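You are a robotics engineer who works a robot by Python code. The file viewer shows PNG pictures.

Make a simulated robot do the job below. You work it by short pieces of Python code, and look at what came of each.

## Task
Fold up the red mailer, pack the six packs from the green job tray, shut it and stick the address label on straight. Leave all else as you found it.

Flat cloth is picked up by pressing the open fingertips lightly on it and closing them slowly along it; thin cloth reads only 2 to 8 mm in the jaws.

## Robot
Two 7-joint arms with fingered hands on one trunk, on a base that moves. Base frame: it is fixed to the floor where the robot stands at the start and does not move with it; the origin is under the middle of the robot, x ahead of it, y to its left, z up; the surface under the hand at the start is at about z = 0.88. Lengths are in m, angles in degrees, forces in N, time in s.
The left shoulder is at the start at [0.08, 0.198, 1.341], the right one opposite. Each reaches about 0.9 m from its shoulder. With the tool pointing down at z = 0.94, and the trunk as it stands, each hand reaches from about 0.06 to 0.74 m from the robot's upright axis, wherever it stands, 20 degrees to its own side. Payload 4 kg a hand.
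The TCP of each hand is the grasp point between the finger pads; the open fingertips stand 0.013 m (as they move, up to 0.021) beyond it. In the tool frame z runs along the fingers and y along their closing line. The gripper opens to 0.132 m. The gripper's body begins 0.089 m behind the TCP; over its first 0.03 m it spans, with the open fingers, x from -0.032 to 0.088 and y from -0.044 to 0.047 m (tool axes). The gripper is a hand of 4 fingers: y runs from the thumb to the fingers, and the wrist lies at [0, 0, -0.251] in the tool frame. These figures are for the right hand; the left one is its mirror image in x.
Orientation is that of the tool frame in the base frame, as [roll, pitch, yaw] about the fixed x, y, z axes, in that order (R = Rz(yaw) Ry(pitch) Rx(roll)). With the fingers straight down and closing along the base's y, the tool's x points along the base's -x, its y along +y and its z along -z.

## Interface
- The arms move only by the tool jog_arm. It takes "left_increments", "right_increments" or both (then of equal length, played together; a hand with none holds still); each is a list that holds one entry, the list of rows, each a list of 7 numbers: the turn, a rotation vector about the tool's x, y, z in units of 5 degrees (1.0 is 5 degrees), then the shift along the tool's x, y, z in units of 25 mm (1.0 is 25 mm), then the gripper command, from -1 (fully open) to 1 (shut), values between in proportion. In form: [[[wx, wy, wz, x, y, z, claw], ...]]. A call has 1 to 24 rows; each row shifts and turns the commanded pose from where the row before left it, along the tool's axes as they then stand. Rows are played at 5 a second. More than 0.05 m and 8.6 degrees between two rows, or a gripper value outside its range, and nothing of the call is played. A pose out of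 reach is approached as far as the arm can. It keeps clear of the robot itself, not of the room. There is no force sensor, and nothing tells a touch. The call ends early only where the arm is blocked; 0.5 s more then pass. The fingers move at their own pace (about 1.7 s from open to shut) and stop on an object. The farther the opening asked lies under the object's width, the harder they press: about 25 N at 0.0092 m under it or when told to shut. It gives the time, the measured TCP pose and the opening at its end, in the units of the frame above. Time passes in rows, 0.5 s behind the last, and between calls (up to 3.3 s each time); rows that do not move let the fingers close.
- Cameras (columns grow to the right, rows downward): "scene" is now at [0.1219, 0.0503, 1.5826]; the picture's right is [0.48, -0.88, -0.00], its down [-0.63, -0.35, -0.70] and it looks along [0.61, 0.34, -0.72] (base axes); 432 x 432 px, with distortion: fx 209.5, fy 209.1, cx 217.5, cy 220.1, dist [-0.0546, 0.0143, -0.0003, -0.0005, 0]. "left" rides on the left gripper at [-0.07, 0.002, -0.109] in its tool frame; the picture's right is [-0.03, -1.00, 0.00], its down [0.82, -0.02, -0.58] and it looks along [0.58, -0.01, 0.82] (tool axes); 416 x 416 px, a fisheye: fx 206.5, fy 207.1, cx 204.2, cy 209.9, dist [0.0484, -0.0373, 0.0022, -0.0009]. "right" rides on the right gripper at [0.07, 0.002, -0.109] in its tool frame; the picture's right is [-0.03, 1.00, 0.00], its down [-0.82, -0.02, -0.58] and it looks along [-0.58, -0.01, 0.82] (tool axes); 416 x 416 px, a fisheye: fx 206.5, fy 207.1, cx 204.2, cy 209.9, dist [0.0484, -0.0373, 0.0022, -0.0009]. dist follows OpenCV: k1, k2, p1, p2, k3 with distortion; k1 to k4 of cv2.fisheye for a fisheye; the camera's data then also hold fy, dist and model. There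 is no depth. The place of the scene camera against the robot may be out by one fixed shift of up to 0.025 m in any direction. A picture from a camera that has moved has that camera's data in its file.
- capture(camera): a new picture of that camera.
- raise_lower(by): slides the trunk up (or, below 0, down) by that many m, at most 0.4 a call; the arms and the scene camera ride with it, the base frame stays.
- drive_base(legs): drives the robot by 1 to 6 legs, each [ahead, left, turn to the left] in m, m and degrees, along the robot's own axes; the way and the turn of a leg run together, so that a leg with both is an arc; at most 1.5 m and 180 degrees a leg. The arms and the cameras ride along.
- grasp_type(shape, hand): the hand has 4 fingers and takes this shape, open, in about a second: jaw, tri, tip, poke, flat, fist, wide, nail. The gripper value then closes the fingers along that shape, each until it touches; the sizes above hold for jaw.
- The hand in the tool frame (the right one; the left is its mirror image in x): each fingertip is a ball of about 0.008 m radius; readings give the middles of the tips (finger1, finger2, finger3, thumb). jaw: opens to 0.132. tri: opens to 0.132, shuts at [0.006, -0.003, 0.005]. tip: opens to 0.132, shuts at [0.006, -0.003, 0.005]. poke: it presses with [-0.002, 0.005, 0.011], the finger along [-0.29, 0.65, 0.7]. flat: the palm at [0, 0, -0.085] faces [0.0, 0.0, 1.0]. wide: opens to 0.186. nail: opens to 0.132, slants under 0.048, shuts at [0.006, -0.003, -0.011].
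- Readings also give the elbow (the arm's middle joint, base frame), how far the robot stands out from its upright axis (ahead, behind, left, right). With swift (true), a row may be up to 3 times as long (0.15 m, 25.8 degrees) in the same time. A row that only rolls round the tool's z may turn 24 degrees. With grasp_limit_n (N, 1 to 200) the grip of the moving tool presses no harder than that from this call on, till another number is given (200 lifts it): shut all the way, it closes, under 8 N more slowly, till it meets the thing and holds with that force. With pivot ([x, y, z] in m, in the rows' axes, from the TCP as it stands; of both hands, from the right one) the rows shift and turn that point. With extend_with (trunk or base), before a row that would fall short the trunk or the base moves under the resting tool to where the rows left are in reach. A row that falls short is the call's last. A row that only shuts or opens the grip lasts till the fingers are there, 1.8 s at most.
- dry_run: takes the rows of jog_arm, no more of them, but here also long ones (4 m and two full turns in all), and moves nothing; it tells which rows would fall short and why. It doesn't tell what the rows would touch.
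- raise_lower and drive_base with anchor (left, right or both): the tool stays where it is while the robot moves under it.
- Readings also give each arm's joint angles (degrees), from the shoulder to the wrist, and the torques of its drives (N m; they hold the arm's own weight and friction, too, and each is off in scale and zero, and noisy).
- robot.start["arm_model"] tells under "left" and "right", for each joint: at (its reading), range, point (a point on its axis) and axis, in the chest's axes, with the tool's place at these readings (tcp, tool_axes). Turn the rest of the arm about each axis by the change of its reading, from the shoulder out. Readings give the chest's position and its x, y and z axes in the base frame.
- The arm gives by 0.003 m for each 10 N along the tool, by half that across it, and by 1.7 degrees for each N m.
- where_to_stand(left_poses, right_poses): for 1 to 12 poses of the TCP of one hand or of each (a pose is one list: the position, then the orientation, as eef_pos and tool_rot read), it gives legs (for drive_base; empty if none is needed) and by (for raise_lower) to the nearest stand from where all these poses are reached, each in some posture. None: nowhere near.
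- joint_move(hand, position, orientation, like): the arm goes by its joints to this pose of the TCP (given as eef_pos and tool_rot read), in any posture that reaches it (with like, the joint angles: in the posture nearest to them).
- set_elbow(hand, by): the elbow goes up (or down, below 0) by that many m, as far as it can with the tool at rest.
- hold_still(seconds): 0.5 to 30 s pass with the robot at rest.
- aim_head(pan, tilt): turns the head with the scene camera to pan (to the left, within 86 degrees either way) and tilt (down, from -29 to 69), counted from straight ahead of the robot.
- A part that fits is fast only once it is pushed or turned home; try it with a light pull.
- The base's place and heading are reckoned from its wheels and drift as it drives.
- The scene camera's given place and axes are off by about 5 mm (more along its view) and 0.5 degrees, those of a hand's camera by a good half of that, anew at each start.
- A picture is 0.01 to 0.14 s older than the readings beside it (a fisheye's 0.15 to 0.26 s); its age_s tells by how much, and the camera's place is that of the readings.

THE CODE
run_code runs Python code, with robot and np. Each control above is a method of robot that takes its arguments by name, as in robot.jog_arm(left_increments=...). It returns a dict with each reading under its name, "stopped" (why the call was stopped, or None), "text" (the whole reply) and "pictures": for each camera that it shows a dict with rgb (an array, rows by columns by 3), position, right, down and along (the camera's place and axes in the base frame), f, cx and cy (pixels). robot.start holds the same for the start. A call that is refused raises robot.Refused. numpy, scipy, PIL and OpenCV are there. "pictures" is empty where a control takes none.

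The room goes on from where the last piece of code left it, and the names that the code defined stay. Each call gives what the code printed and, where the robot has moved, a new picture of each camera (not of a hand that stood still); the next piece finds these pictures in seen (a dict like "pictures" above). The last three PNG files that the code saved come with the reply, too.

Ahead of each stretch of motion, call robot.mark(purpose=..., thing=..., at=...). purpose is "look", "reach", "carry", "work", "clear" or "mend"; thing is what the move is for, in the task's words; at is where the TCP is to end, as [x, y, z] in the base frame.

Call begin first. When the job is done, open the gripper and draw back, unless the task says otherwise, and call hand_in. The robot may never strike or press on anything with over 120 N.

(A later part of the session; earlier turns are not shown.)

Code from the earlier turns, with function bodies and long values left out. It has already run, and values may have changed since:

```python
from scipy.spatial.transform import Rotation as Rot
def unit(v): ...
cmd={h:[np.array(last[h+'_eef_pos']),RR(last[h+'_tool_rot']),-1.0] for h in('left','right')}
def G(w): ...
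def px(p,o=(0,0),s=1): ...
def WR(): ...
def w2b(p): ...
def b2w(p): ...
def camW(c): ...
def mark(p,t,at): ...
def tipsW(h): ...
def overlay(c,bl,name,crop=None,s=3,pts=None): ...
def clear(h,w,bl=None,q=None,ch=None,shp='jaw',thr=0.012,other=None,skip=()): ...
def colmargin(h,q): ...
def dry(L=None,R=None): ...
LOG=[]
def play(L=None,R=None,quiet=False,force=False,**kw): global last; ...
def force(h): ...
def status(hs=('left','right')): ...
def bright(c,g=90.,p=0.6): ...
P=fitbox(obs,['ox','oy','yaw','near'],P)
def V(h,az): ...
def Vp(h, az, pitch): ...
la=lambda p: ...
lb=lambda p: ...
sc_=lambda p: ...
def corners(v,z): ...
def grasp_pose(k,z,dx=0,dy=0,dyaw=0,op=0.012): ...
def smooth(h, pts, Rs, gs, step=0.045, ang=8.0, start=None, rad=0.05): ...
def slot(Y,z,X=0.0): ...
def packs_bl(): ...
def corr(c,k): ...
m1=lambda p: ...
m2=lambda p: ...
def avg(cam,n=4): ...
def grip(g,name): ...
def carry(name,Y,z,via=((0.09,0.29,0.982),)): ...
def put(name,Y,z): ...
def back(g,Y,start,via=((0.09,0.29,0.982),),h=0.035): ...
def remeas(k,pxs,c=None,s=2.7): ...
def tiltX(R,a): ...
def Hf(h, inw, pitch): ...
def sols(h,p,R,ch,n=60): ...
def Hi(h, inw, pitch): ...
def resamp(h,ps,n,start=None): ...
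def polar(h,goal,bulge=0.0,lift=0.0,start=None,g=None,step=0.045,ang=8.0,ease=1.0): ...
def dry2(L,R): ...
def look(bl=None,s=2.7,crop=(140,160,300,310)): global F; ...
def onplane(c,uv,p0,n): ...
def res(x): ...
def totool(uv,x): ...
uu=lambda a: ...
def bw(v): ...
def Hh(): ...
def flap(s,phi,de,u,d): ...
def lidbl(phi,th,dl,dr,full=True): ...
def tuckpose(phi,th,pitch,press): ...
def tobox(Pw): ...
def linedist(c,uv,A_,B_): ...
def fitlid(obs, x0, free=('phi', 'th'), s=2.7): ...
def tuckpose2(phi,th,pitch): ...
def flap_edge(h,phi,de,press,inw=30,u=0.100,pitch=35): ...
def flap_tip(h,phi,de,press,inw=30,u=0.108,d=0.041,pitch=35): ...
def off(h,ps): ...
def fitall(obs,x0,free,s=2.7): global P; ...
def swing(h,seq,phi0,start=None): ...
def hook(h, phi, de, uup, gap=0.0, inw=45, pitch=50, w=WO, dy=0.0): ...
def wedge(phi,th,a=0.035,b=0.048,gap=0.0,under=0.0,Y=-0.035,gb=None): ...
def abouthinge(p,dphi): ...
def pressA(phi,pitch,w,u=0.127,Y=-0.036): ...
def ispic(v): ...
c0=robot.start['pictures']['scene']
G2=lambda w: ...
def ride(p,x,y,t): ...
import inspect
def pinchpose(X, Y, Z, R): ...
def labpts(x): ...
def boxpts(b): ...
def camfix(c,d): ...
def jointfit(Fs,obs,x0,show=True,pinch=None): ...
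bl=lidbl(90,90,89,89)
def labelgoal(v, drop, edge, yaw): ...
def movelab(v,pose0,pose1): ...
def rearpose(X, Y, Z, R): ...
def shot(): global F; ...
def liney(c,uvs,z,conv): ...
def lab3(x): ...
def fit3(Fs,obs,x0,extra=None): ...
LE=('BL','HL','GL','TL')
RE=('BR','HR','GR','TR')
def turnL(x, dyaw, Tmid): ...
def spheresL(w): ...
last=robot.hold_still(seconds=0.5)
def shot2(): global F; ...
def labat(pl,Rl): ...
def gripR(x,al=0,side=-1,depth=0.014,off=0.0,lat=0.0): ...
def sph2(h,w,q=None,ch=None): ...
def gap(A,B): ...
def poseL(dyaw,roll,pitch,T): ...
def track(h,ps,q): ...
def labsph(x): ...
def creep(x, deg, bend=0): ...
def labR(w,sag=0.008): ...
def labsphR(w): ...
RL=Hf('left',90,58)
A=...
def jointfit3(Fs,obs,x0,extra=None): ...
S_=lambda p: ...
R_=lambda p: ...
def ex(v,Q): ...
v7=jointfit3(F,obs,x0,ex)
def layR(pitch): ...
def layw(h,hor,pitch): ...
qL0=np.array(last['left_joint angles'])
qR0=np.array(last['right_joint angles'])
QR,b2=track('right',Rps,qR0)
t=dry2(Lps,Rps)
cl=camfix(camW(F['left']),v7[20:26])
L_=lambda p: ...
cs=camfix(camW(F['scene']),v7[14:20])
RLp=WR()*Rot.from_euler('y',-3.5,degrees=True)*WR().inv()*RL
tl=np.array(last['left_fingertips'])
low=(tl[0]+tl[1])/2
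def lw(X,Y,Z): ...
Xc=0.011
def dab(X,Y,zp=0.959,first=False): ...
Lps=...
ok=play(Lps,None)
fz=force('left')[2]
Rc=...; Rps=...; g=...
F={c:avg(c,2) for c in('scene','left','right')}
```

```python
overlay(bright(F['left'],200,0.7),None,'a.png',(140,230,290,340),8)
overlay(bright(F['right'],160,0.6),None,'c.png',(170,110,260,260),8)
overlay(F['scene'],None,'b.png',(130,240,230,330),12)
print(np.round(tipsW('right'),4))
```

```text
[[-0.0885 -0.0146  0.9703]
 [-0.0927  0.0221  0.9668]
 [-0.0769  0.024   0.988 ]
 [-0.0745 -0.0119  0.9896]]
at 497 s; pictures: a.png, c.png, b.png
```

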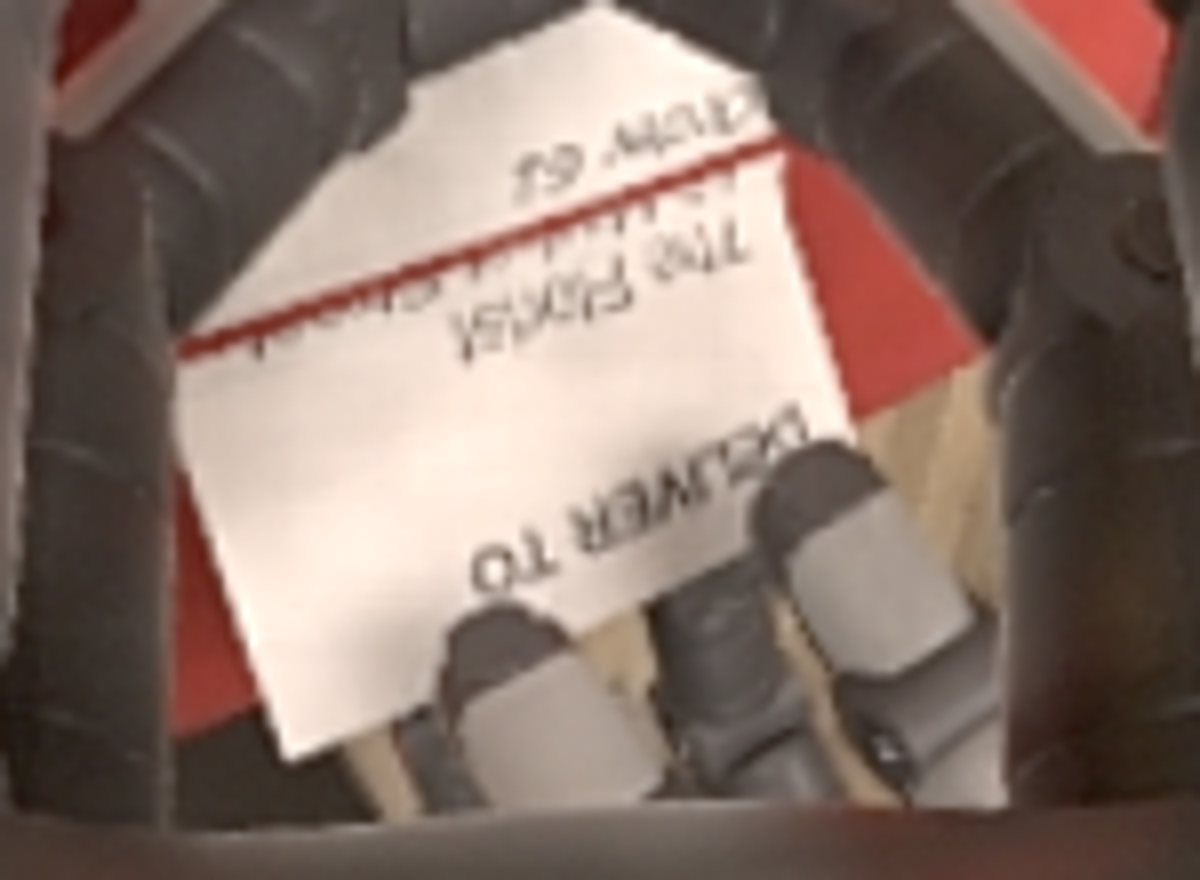

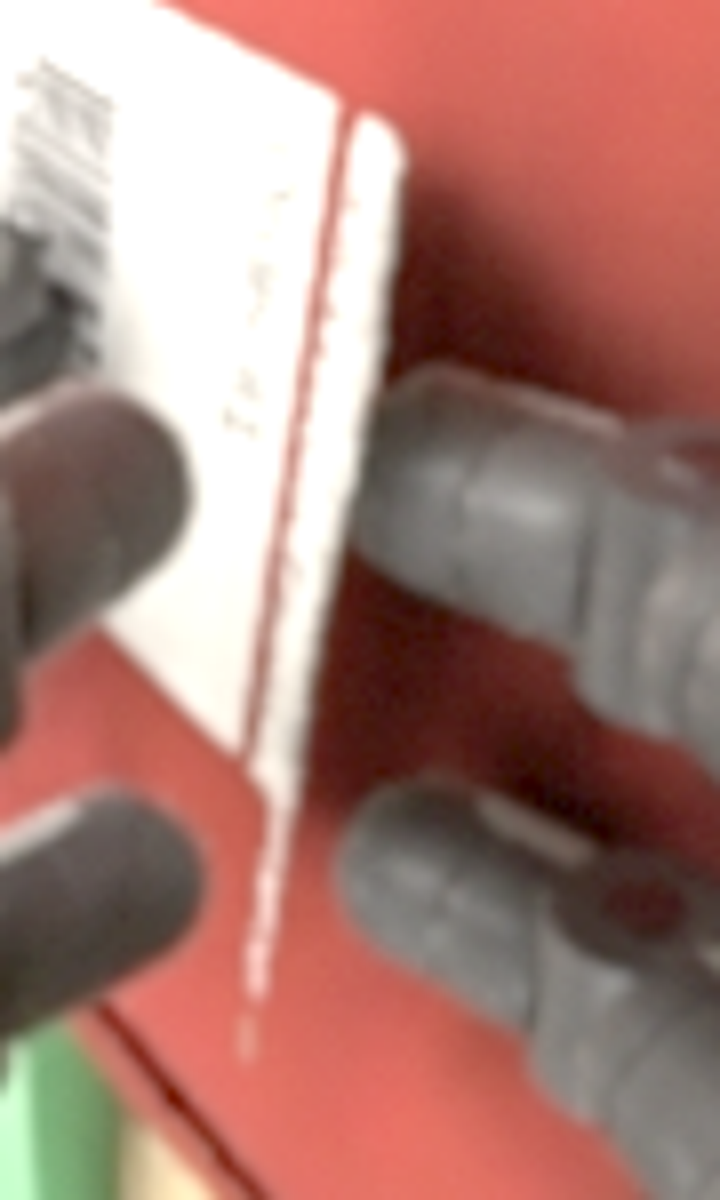

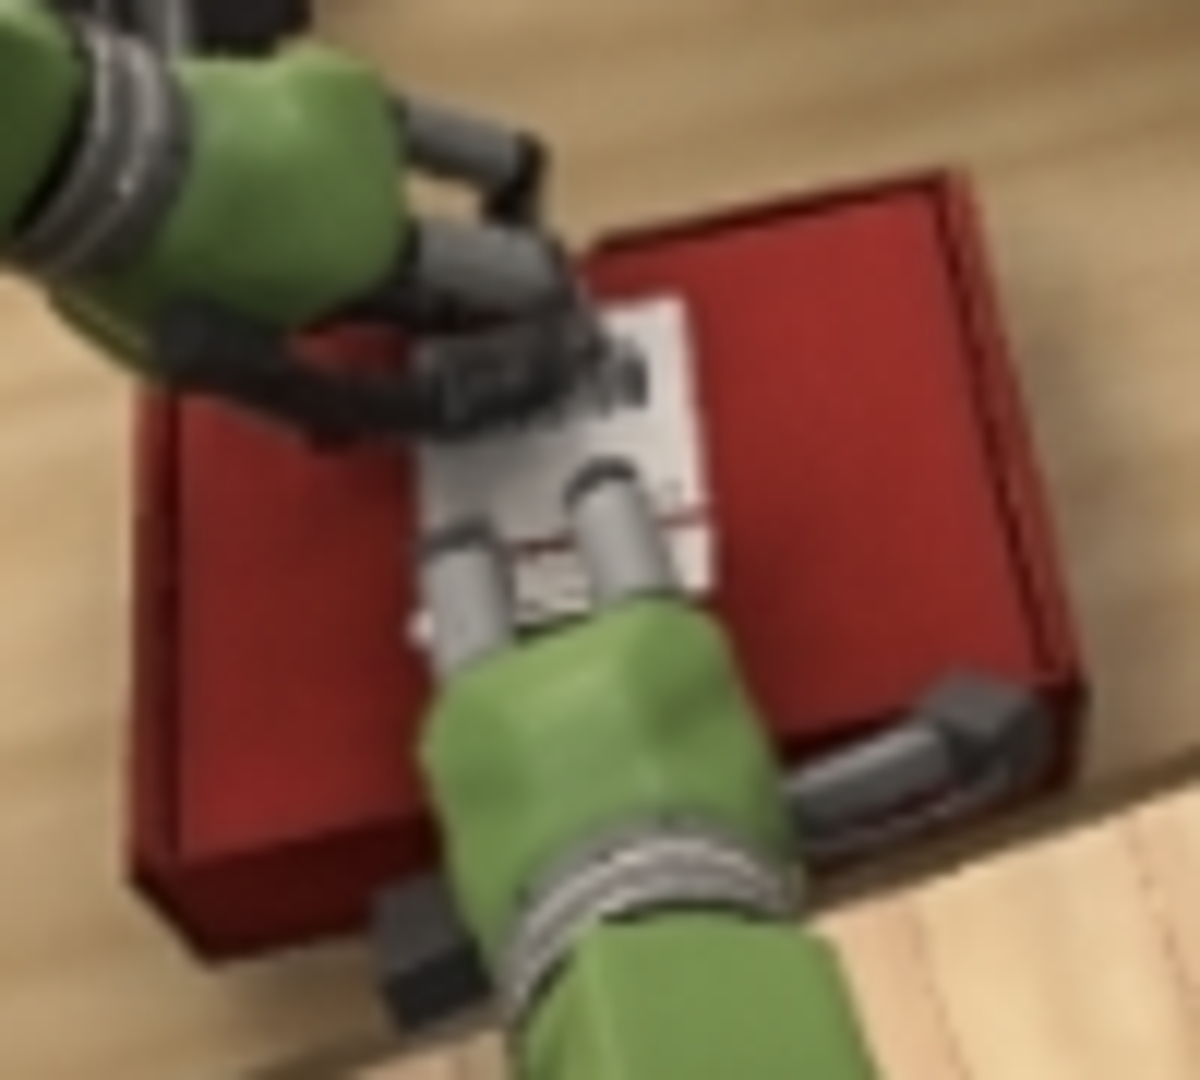

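```python
S_=lambda p:px(p,(130,240),12); L_=lambda p:px(p,(140,230),8); R_=lambda p:px(p,(170,110),8); L2=lambda p:px(p,(80,60),4); R2=lambda p:px(p,(60,60),4)
obs={'scene':[('BL',S_((682,295)),.5),('TR',S_((408,632)),.8),('TL',S_((713,588)),.8),('t+-',S_((968,167)),.6),('t--',S_((1088,678)),.6),('t-+',S_((128,872)),.6),('b--',S_((1078,785)),.6),('b-+',S_((208,967)),.6),(('t-+','t++'),S_((135,430)),.5),(('t+-','t++'),S_((620,235)),.6)],
'left':[('TR',L_((288,765)),.5),(('TL','TR'),L_((640,605)),.5),(('TL','TR'),L_((750,555)),.5),(LE,L_((858,440)),.5),(RE,L_((182,470)),.5),(('GL','GR'),L_((480,252)),4),(('BL','BR'),L2((470,497)),1),('t+-',L2((952,338)),.8),(('t+-','t++'),L2((250,348)),.6),(('t+-','t++'),L2((700,324)),.6),(('t+-','t--'),L2((905,535)),.7),(('t-+','t--'),L_((900,400)),.7),(('t-+','t--'),L_((200,730)),.7)],
'right':[('BL',R2((428,158)),.6),('TR',R_((245,1060)),1),(('TL','TR'),R_((350,520)),.6),(('TL','TR'),R_((400,200)),.8),(LE,R2((600,245)),.6),(RE,R2((520,540)),.6),('t-+',R2((686,957)),.8),(('t--','t-+'),R2((1065,10)),.8),(('t--','t-+'),R2((935,430)),.8),(('t+-','t++'),R2((378,100)),.8),(('t-+','t++'),R2((490,720)),.8)]}
def ex(v,Q): return [(Q[k][2]-0.9545)/0.0007 for k in('BL','BR','HL','HR')]+[(Q[k][2]-0.9545)/0.002 for k in('GL','GR')]
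x0=np.r_[0.02,0.006,0.9545,0,0,-0.08,0,-0.7]
def jf(F,obs,x0,ex,b):
    src=inspect.getsource(jointfit3).replace('b0=np.array([-0.0125,0.0,0,','b0=np.array([%f,%f,%f,'%b).replace('def jointfit3','def jf_')
    exec(src,globals()); return jf_(F,obs,x0,ex)
v8=jf(F,obs,x0,ex,(-0.04,0,-0.08))
Q=lab3(v8[:8]); u=unit(Q['GL']-Q['TL']); ax=unit(Q['TR']-Q['TL']); n=np.cross(u,ax)
for t_ in tipsW('right'): d=t_-(Q['TL']+Q['TR'])/2; print(np.round([d@u,d@ax,d@n],4))
print(np.round(u,2),np.round(n,2))
```

```text
cost 13.2 76 [ 0.3  0.6  0.5  1.3 -0.2  0.5 -0.1  0.1 -0.5 -0.3 -0.1 -0.1  0.5 -0.8
 -0.6 -0.5  0.3  0.6 -0.1 -0.3  0.1  0.3  0.2 -0.8 -0.6  0.4 -0.4  0.8
  0.6 -1.  -1.6  0.   1.1 -1.   0.1 -0.7  0.6  0.3 -0.5 -0.7 -1.5 -0.3
 -0.2  0.  -0.6 -0.5  0.6  0.  -0.3  1.  -0.6 -0.1 -0.7  0.9 -0.3 -0.7
  0.4 -0.4 -1.  -0.1 -0.3  0.1  0.1 -0.1 -0.4  0.  -1.5 -0.5 -0.4  0.6
 -0.4  0.  -0.   0.4  0.1  0.2]
BL [ 0.013  -0.0427  0.9542]; BR [0.0219 0.0336 0.9545]; HL [-0.0248 -0.0383  0.9545]; HR [-0.0159  0.038   0.9548]; GL [-0.0625 -0.0339  0.9546]; GR [-0.0536  0.0424  0.9549]; TL [-0.0905 -0.0307  0.9801]; TR [-0.0816  0.0456  0.9804]; 
label axis yaw -6.64 roll 0.22 hinges [  0.2 -41.9] | box [-0.0379 -0.0039] -5.35 [0.0815 0.1239 0.9541]
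scene [-0.06 -0.21  0.09] [ 0.0034  0.0022 -0.0101]
left [-0.42 -0.89 -0.18] [-0.0005  0.0001 -0.0017]
right [-0.06 -0.2   0.04] [ 0.0003 -0.0003 -0.0011]
[ 0.0067 -0.0222 -0.0073]
[ 0.003   0.0137 -0.0156]
[0.0002 0.0176 0.0105]
[ 0.0039 -0.0178  0.0162]
[ 0.74 -0.08 -0.67] [ 0.67 -0.08  0.74]
at 497 s; pictures: none, as the robot has not moved
```

```python
P['ox'],P['oy'],P['yaw']=-0.0379,-0.0039,-5.35; bl=lidbl(90,90,89,89)
qL0=np.array(last['left_joint angles']); qR0=np.array(last['right_joint angles'])
Lps=[lw(Xc-0.004,0.008,0.9545),lw(Xc-0.004,0.008,0.9525),lw(Xc-0.004,0.008,0.9525)]
Rc=cmd['right'][1]; t1=np.array(last['right_fingertips'][0]); c0=b2w(cmd['right'][0]+Rc.apply(t1)); g=cmd['right'][2]
Rps=[list(cmd['right'])]*3
for t in np.linspace(0,1,9)[1:]:
    Rt=WR()*Rot.from_rotvec(ax*np.radians(24*t))*WR().inv()*Rc; c=c0+np.array([-0.66,0.07,0.75])*0.02*t
    Rps.append([w2b(c)-Rt.apply(t1),Rt,g])
Lps+=[Lps[-1]]*(len(Rps)-len(Lps)); QR,b2=track('right',Rps,qR0); A=sph2('left',Lps[-1],qL0)
gs=[gap(sph2('right',[w[0],w[1],G(0.008)],q),A) for w,q in zip(Rps,QR)]; print([(round(a*1000),b,c) for a,b,c in gs[-3:]],np.round(QR[-1]),b2)
t=dry2(Lps,Rps)
if 'every row' in t and min(a for a,b,c in gs)>0.008:
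    mark('clear','address label',b2w(Rps[-1][0]))
    play(Lps,Rps,force=True)
    F={c:avg(c,2) for c in('scene','left','right')}
    overlay(F['left'],None,'a.png',(80,60,360,340),4)
    overlay(F['scene'],None,'b.png',(130,240,230,330),8)
    overlay(F['right'],None,'c.png',(60,60,330,330),4)
```

```text
Traceback (most recent call last):
  File "code319", line 1, in <module>
    P['ox'],P['oy'],P['yaw']=-0.0379,-0.0039,-5.35; bl=lidbl(90,90,89,89)
                                                       ~~~~~^^^^^^^^^^^^^
  File "code218", line 9, in lidbl
    Y=np.array([0,1.,0]); C=Hh()+LD['LL']*uu(phi); E=edge(phi,th)
                                                     ~~~~^^^^^^^^
TypeError: 'numpy.ndarray' object is not callable
at 497 s; pictures: none, as the robot has not moved
```

```python
bl_old=dict(bl)
def movedbl(ox,oy,yaw):
    D=Rot.from_euler('z',yaw-0.2,degrees=True); return {k:D.apply(v-[-0.0148,0.0003,0])+[ox,oy,0] for k,v in bl_old.items()}
bl=movedbl(-0.0379,-0.0039,-5.35)
qL0=np.array(last['left_joint angles']); qR0=np.array(last['right_joint angles'])
Lps=[lw(Xc-0.004,0.008,0.9545),lw(Xc-0.004,0.008,0.9525),lw(Xc-0.004,0.008,0.9525)]
Rc=cmd['right'][1]; t1=np.array(last['right_fingertips'][0]); c0=b2w(cmd['right'][0]+Rc.apply(t1)); g=cmd['right'][2]
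Rps=[list(cmd['right'])]*3
for t in np.linspace(0,1,9)[1:]:
    Rt=WR()*Rot.from_rotvec(ax*np.radians(24*t))*WR().inv()*Rc; c=c0+np.array([-0.66,0.07,0.75])*0.02*t
    Rps.append([w2b(c)-Rt.apply(t1),Rt,g])
Lps+=[Lps[-1]]*(len(Rps)-len(Lps)); QR,b2=track('right',Rps,qR0); A=sph2('left',Lps[-1],qL0)
gs=[gap(sph2('right',[w[0],w[1],G(0.008)],q),A) for w,q in zip(Rps,QR)]; print([(round(a*1000),b,c) for a,b,c in gs[-3:]],np.round(QR[-1]),b2,np.round(ax,2))
t=dry2(Lps,Rps)
if 'every row' in t and min(a for a,b,c in gs)>0.008:
    mark('clear','address label',b2w(Rps[-1][0]))
    play(Lps,Rps,force=True)
    F={c:avg(c,2) for c in('scene','left','right')}
    overlay(F['left'],None,'a.png',(80,60,360,340),4)
    overlay(F['scene'],None,'b.png',(130,240,230,330),8)
    overlay(F['right'],None,'c.png',(60,60,330,330),4)
```

```text
[(41, np.str_('mid'), np.str_('bracket')), (40, np.str_('mid'), np.str_('bracket')), (39, np.str_('mid'), np.str_('bracket'))] [ -52.  -20.   50.   92.   28. -117. -114.] 7.427946372713904e-06 [0.12 0.99 0.  ]
['every row is in reach', 'left fingertips at the last pose, as now bent (base frame): [[0.86, 0.433, 0.953], [0.894, 0.444, 0.954], [0.892, 0.452, 0.957], [0.858, 0.44, 0.958]]']
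left W [0.0096 0.0045 0.9661] err [2.4 0.8 7.2] rot [-0.3  0.1 -0.1] w 0.0001 q [  13  -30   77   56   72 -118  139] pushes [  2.3  -2.  -14.6]
right W [-0.097   0.0076  0.998 ] err [ 1.5  2.5 -1.3] rot [-0.5 -0.  -0.1] w 0.0078 q [ -53  -20   50   91   27 -117 -114] pushes [ 3.9  1.  -1.9]
t 500.3 chestW [-0.508  0.005  1.376] stopped None
at 500 s; pictures: scene, right, a.png, b.png, c.png
```

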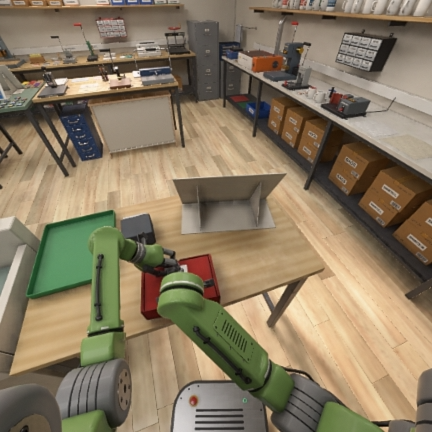

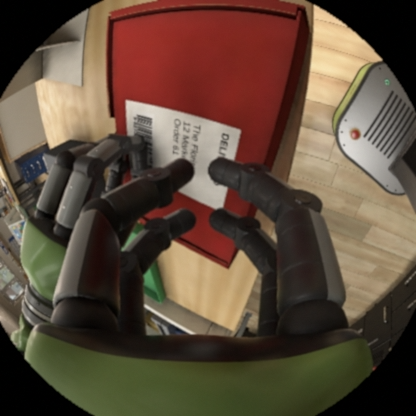

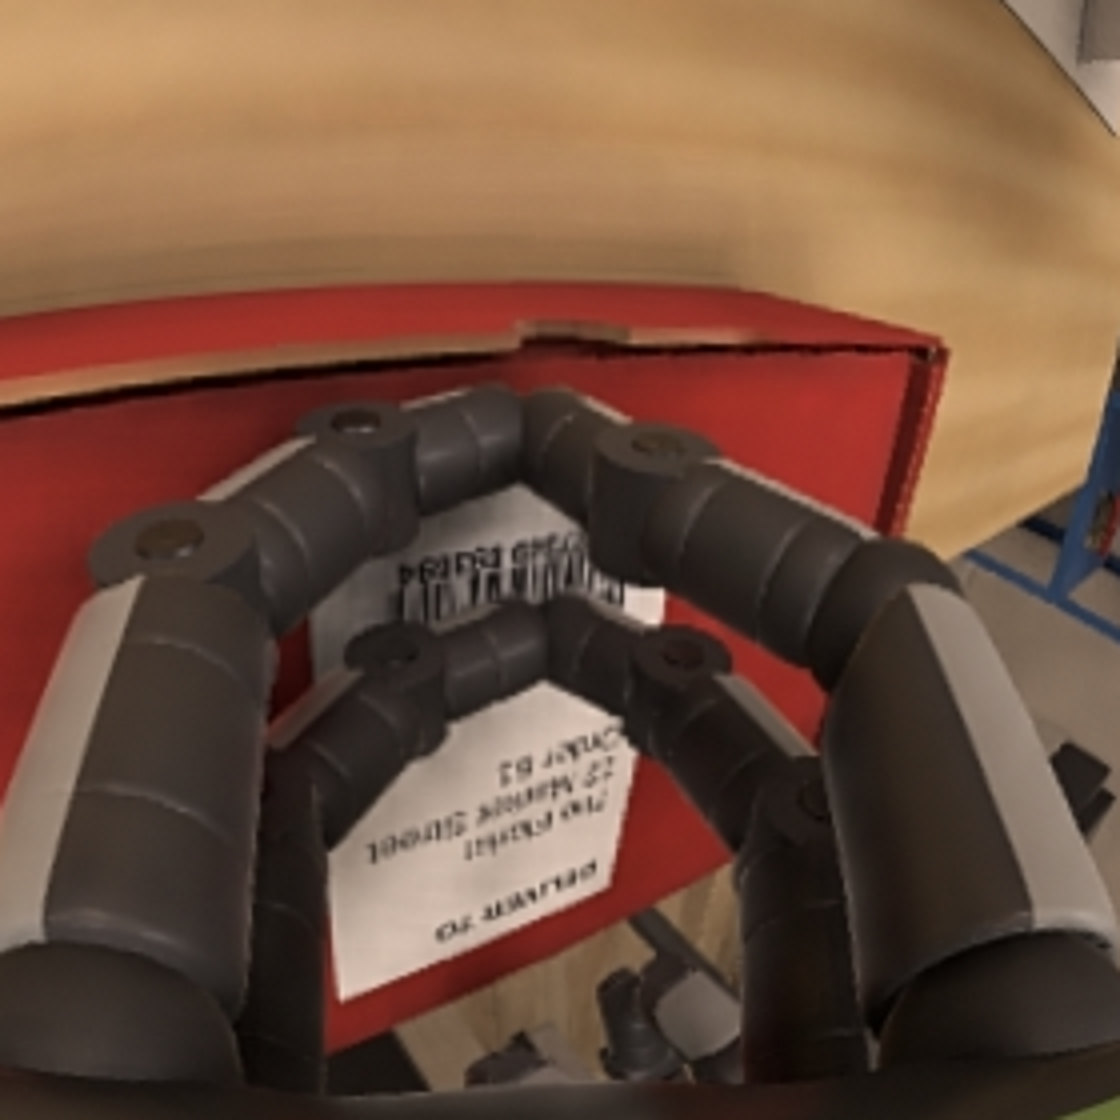

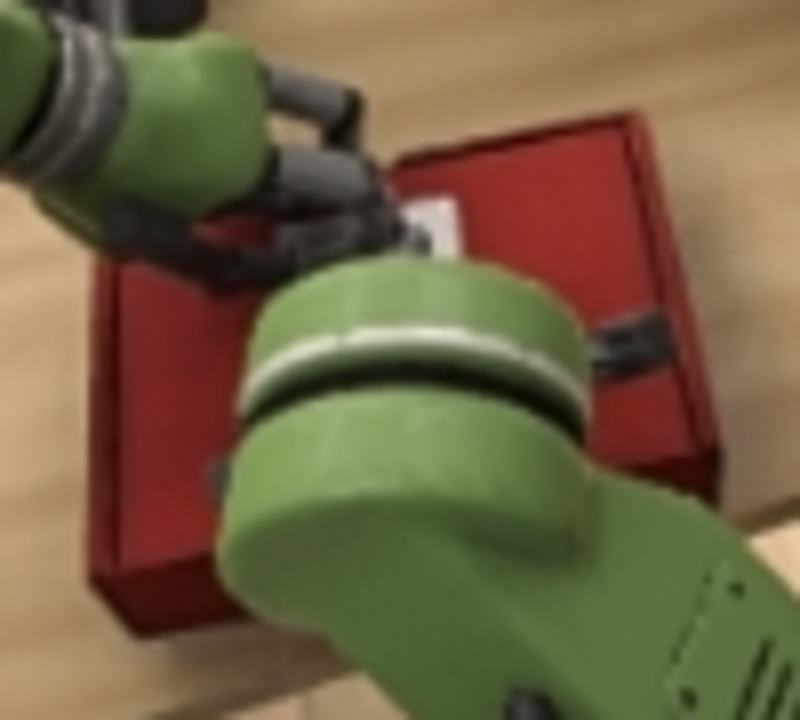

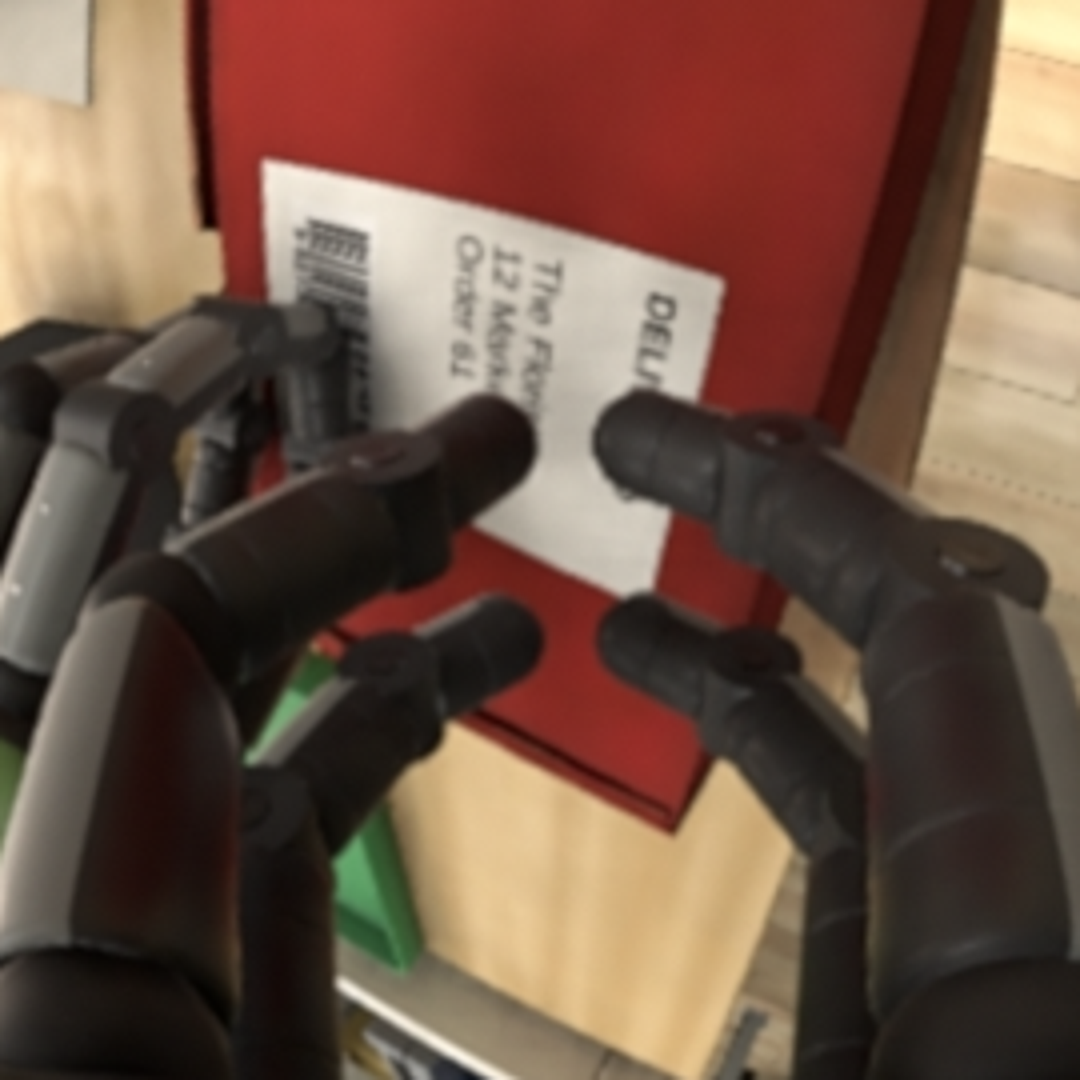

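```python
Cl=np.array([-0.0392,0.002]); e1=np.array([0.993,-0.115]); e2=np.array([0.115,0.993])
Rp_=Hf('right',-1,62)   # yaw follows the box
lowR=np.array([0,0.005,0.0048])
def rw(a,b,Z):
    xy=Cl+e1*a+e2*b; return [w2b(np.r_[xy,Z]-[0.001,0.002,0])-Rp_.apply(lowR),Rp_,1.0]
def rdab(a,b): return [rw(a,b,0.967),rw(a,b,0.9635),rw(a,b,0.960),rw(a,b,0.960),rw(a,b,0.9665)]
spots=[(-0.039,0.009),(-0.039,-0.009),(0.0,-0.009),(0.039,-0.009)]
Rps=smooth('right',[b2w(rw(*spots[0],0.976)[0])],[Rp_],[1.0],step=0.007,ang=3)
Rps=[[w[0],w[1],1.0] for w in Rps]
for i,s in enumerate(spots):
    if i: Rps+=[rw(*(0.6*np.array(spots[i-1])+0.4*np.array(s)),0.971),rw(*s,0.971)]
    Rps+=rdab(*s)
p=b2w(cmd['left'][0]); endL=np.array([0.03,0.22,1.08])
Lps=[[w2b(p+[0,0,0.01]),RLp,1.0]]; Lps+=smooth('left',[p+[0.005,0.015,0.05],endL],[None,Hf('left',80,55)],[None,-1.0],step=0.03,start=Lps[-1],rad=0.03)
qL0=np.array(last['left_joint angles']); qR0=np.array(last['right_joint angles']); QL,b1=track('left',Lps,qL0); QR,b2=track('right',Rps,qR0)
n=len(Rps); print(n,len(Lps),b1,b2,np.round(QL[-1]),min(colmargin('left',q) for q in QL),np.round(QR[-1]))
gs=[gap(sph2('right',Rps[i],QR[i]),sph2('left',Lps[min(i,len(Lps)-1)],QL[min(i,len(Lps)-1)])) for i in range(n)]; print(min(gs))
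print([clear('left',w,None,q) for w,q in zip(Lps,QL)])
Lps+=[Lps[-1]]*(n-len(Lps)); t=dry2(Lps[:24],Rps[:24])
if 'every row' in t and min(gs)[0]>0.012 and dry(None,Rps):
    mark('work','address label',b2w(Rps[-2][0]))
    play(Lps,Rps[:-1]+[Rps[-2]],force=True); print(np.round(tipsW('right'),4))
    F={c:avg(c,2) for c in('scene','left','right')}
    overlay(F['left'],None,'a.png',None,2.6)
    overlay(F['right'],None,'c.png',(60,60,360,330),4)
```

```text
31 10 6.282286356745815e-05 0.00020764515110775167 [  44.  -12.   95.   24.  106. -159.  152.] 0.02769963540241452 [ -46.   -1.   42.   72.   20. -109. -113.]
(np.float64(0.03859221106853697), np.str_('mid'), np.str_('bracket'))
[[], [], [], [], [], [], [], [], [], []]
['every row is in reach', 'left fingertips at the last pose, as now bent (base frame): [[0.887, 0.217, 1.072], [0.92, 0.229, 1.076], [0.918, 0.238, 1.08], [0.885, 0.223, 1.078]]']
left W [0.0295 0.2228 1.081 ] err [-0.5  2.8  1. ] rot [-0.3 -0.  -0. ] w 0.1321 q [  45  -13   96   24  107 -160  153] pushes [-2.6 -0.3  2. ]
right W [ 0.0049 -0.0125  0.9665] err [ 5.2  1.1 -0.1] rot [-0.3 -0.1 -0. ] w 0.0 q [ -47    1   38   74   19 -109 -113] pushes [-0.5  0.4 -1.3]
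t 506.7 chestW [-0.505  0.005  1.376] stopped None
[[ 0.0004 -0.0295  0.9603]
 [ 0.0062  0.0056  0.9613]
 [ 0.0127  0.0048  0.9646]
 [ 0.0081 -0.0311  0.9643]]
at 507 s; pictures: scene, right, left, a.png, c.png
```

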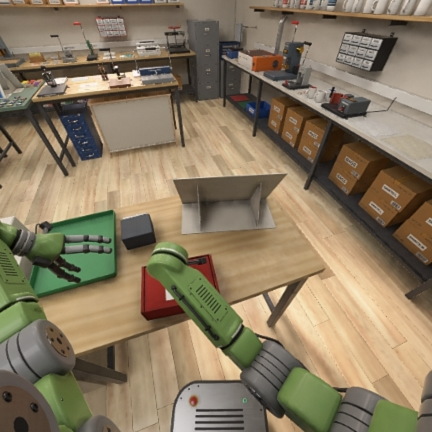

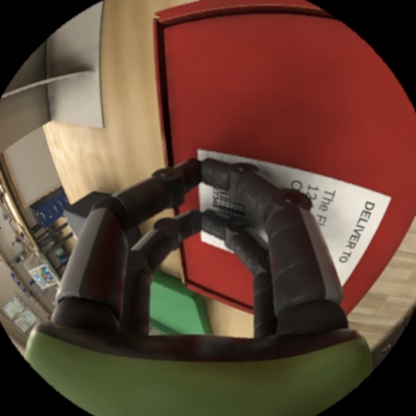

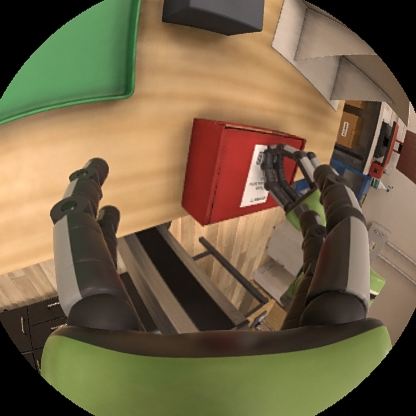

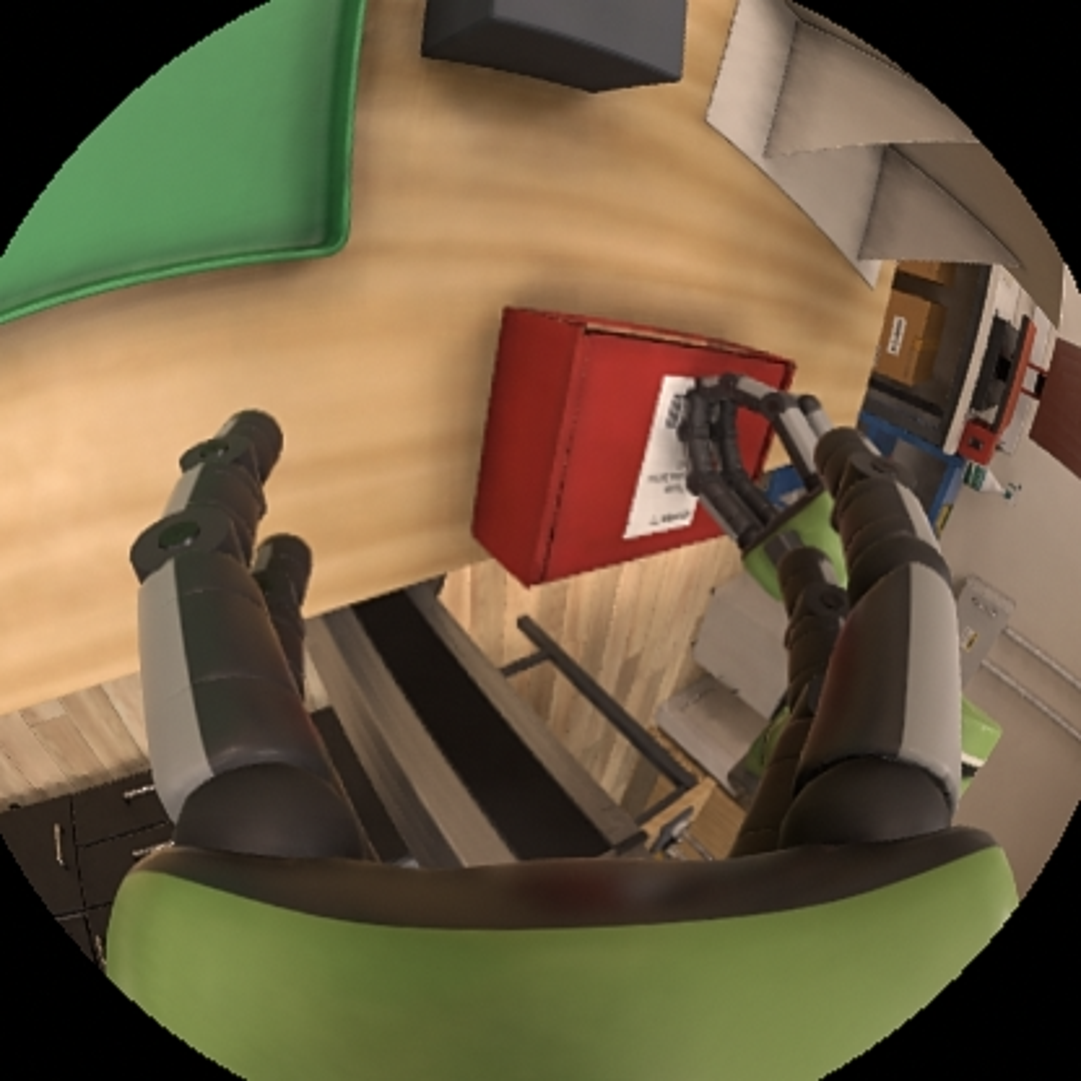

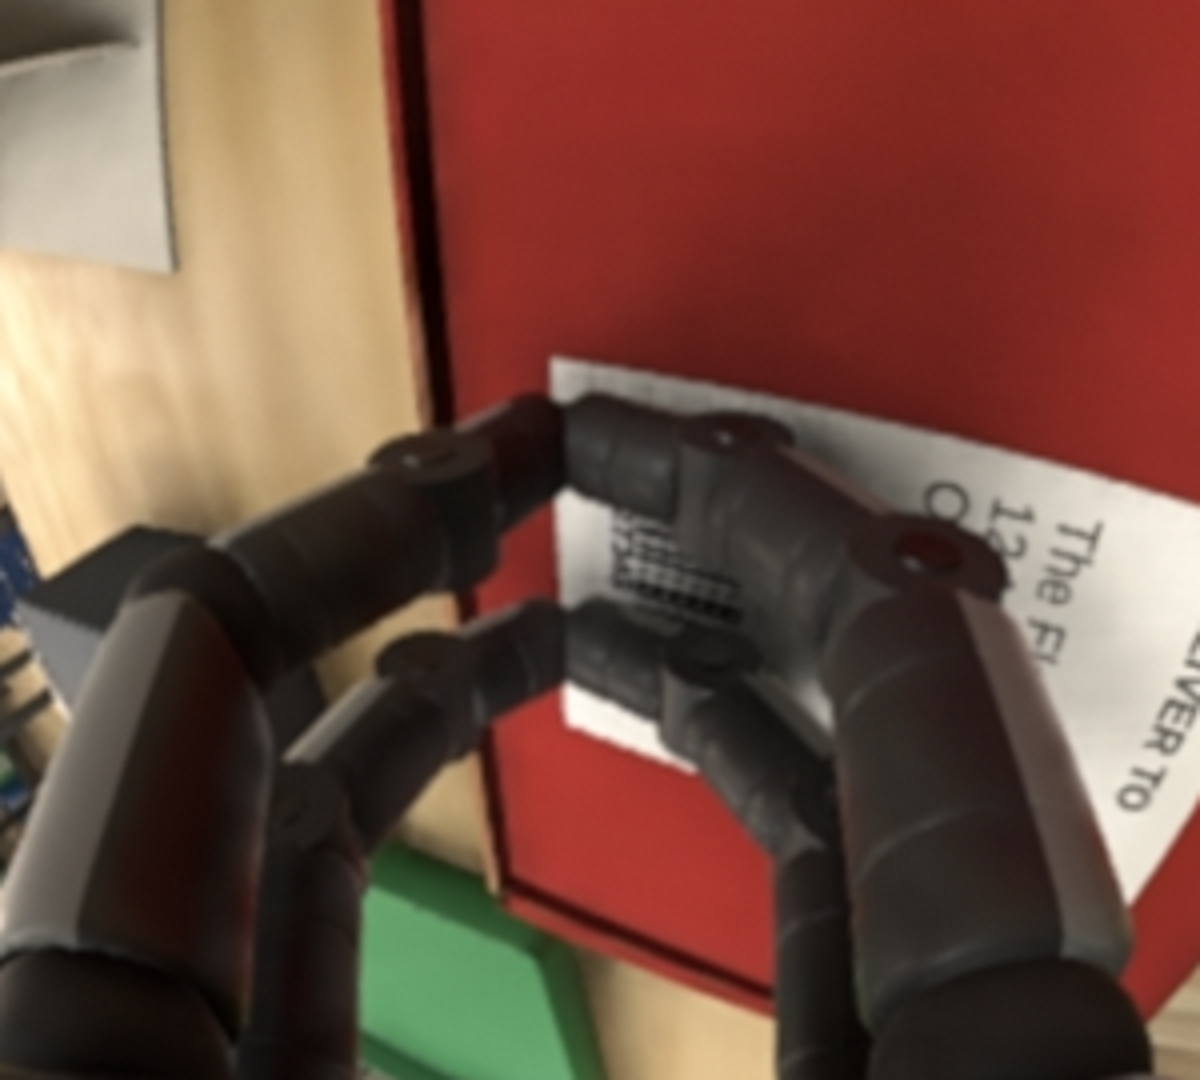

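```python
l=LOG[-2]; keep=last; last=dict(l); print(l['time'],np.round(tipsW('right'),4)[:2],force('right'),'cmd',np.round(b2w(Rps[15][0]+Rp_.apply(lowR)),4)); last=keep
w=rw(0.037,-0.009,0.956)
mark('work','address label',b2w(w[0]))
play(None,[rw(0.038,-0.009,0.958),w,w]); print(np.round(tipsW('right'),4))
```

```text
503.6 [[-0.0793 -0.0209  0.9627]
 [-0.0735  0.0141  0.9637]] [ 0.6 -0.9 -5.6] cmd [-0.08   -0.0045  0.96  ]
right W [ 0.0022 -0.0133  0.9665] err [4.6 0.1 3.9] rot [-0.2 -0.4  0.1] w 0.0 q [ -47    0   38   75   19 -109 -113] pushes [-1.2  0.  -7.3]
t 507.6 chestW [-0.505  0.005  1.376] stopped None
[[-0.0014 -0.0313  0.9607]
 [ 0.0036  0.0048  0.9613]
 [ 0.01    0.004   0.9647]
 [ 0.0062 -0.032   0.9654]]
at 508 s; pictures: scene
```

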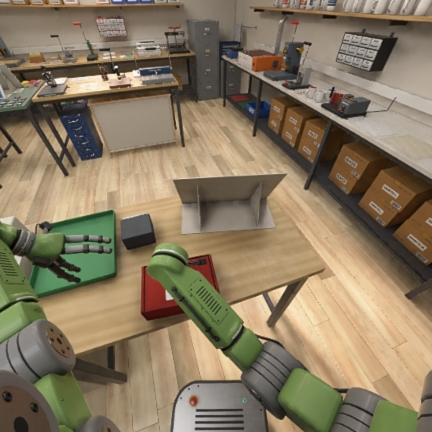

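```python
def rdab2(a,b,zp): return [rw(a,b,0.966),rw(a,b,0.961),rw(a,b,zp),rw(a,b,zp),rw(a,b,0.964)]
Rps=[rw(0.037,-0.009,0.964),rw(0.025,-0.009,0.971),rw(-0.003,-0.009,0.971)]+rdab2(-0.003,-0.009,0.9565)+[rw(-0.015,-0.006,0.972),rw(-0.04,0.0,0.972)]+rdab2(-0.04,0.0,0.9575)[:-1]
mark('work','address label',b2w(Rps[-1][0]))
ok=play(None,Rps); print(np.round(tipsW('right'),4))
if ok:
    p=b2w(cmd['right'][0]); endR=np.array([-0.13,-0.2,1.07])
    Rps=[[w2b(p+[0,0,0.012]),Rp_,1.0]]; Rps+=smooth('right',[p+[0,-0.01,0.07],endR],[None,Hf('right',0,68)],[None,-1.0],step=0.035,start=Rps[-1],rad=0.03)
    qR0=np.array(last['right_joint angles']); QR,b2=track('right',Rps,qR0); print(np.round(QR[-1]),b2)
    mark('clear','red mailer',endR)
    play(None,Rps+[Rps[-1]]*3)
    F={c:avg(c,4) for c in('scene','left','right')}
    overlay(F['left'],None,'a.png',(170,100,330,240),7)
    overlay(F['scene'],None,'b.png',(130,240,230,330),12)
    overlay(F['right'],None,'c.png',None,2.8)
```

```text
right W [-0.0738  0.0054  0.9684] err [4.  1.  4.3] rot [-0.2 -0.3  0.1] w 0.0 q [ -55  -12   44   84   19 -116 -103] pushes [-0.4 -0.7 -7.7]
t 510.8 chestW [-0.507  0.005  1.375] stopped None
[[-0.0774 -0.0125  0.9626]
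 [-0.0725  0.0235  0.9632]
 [-0.066   0.0228  0.9666]
 [-0.0698 -0.0132  0.9673]]
[ -21.  -34.   68.  101.   56. -148. -113.] 0.0001500683427210426
right W [-0.1282 -0.1991  1.0703] err [1.8 0.9 0.3] rot [-0.1  0.   0.1] w 0.1843 q [ -22  -35   68  101   56 -147 -114] pushes [ 0.1  0.1 -0.6]
t 514.0 chestW [-0.506  0.006  1.376] stopped None
at 514 s; pictures: scene, right, a.png, b.png, c.png
```

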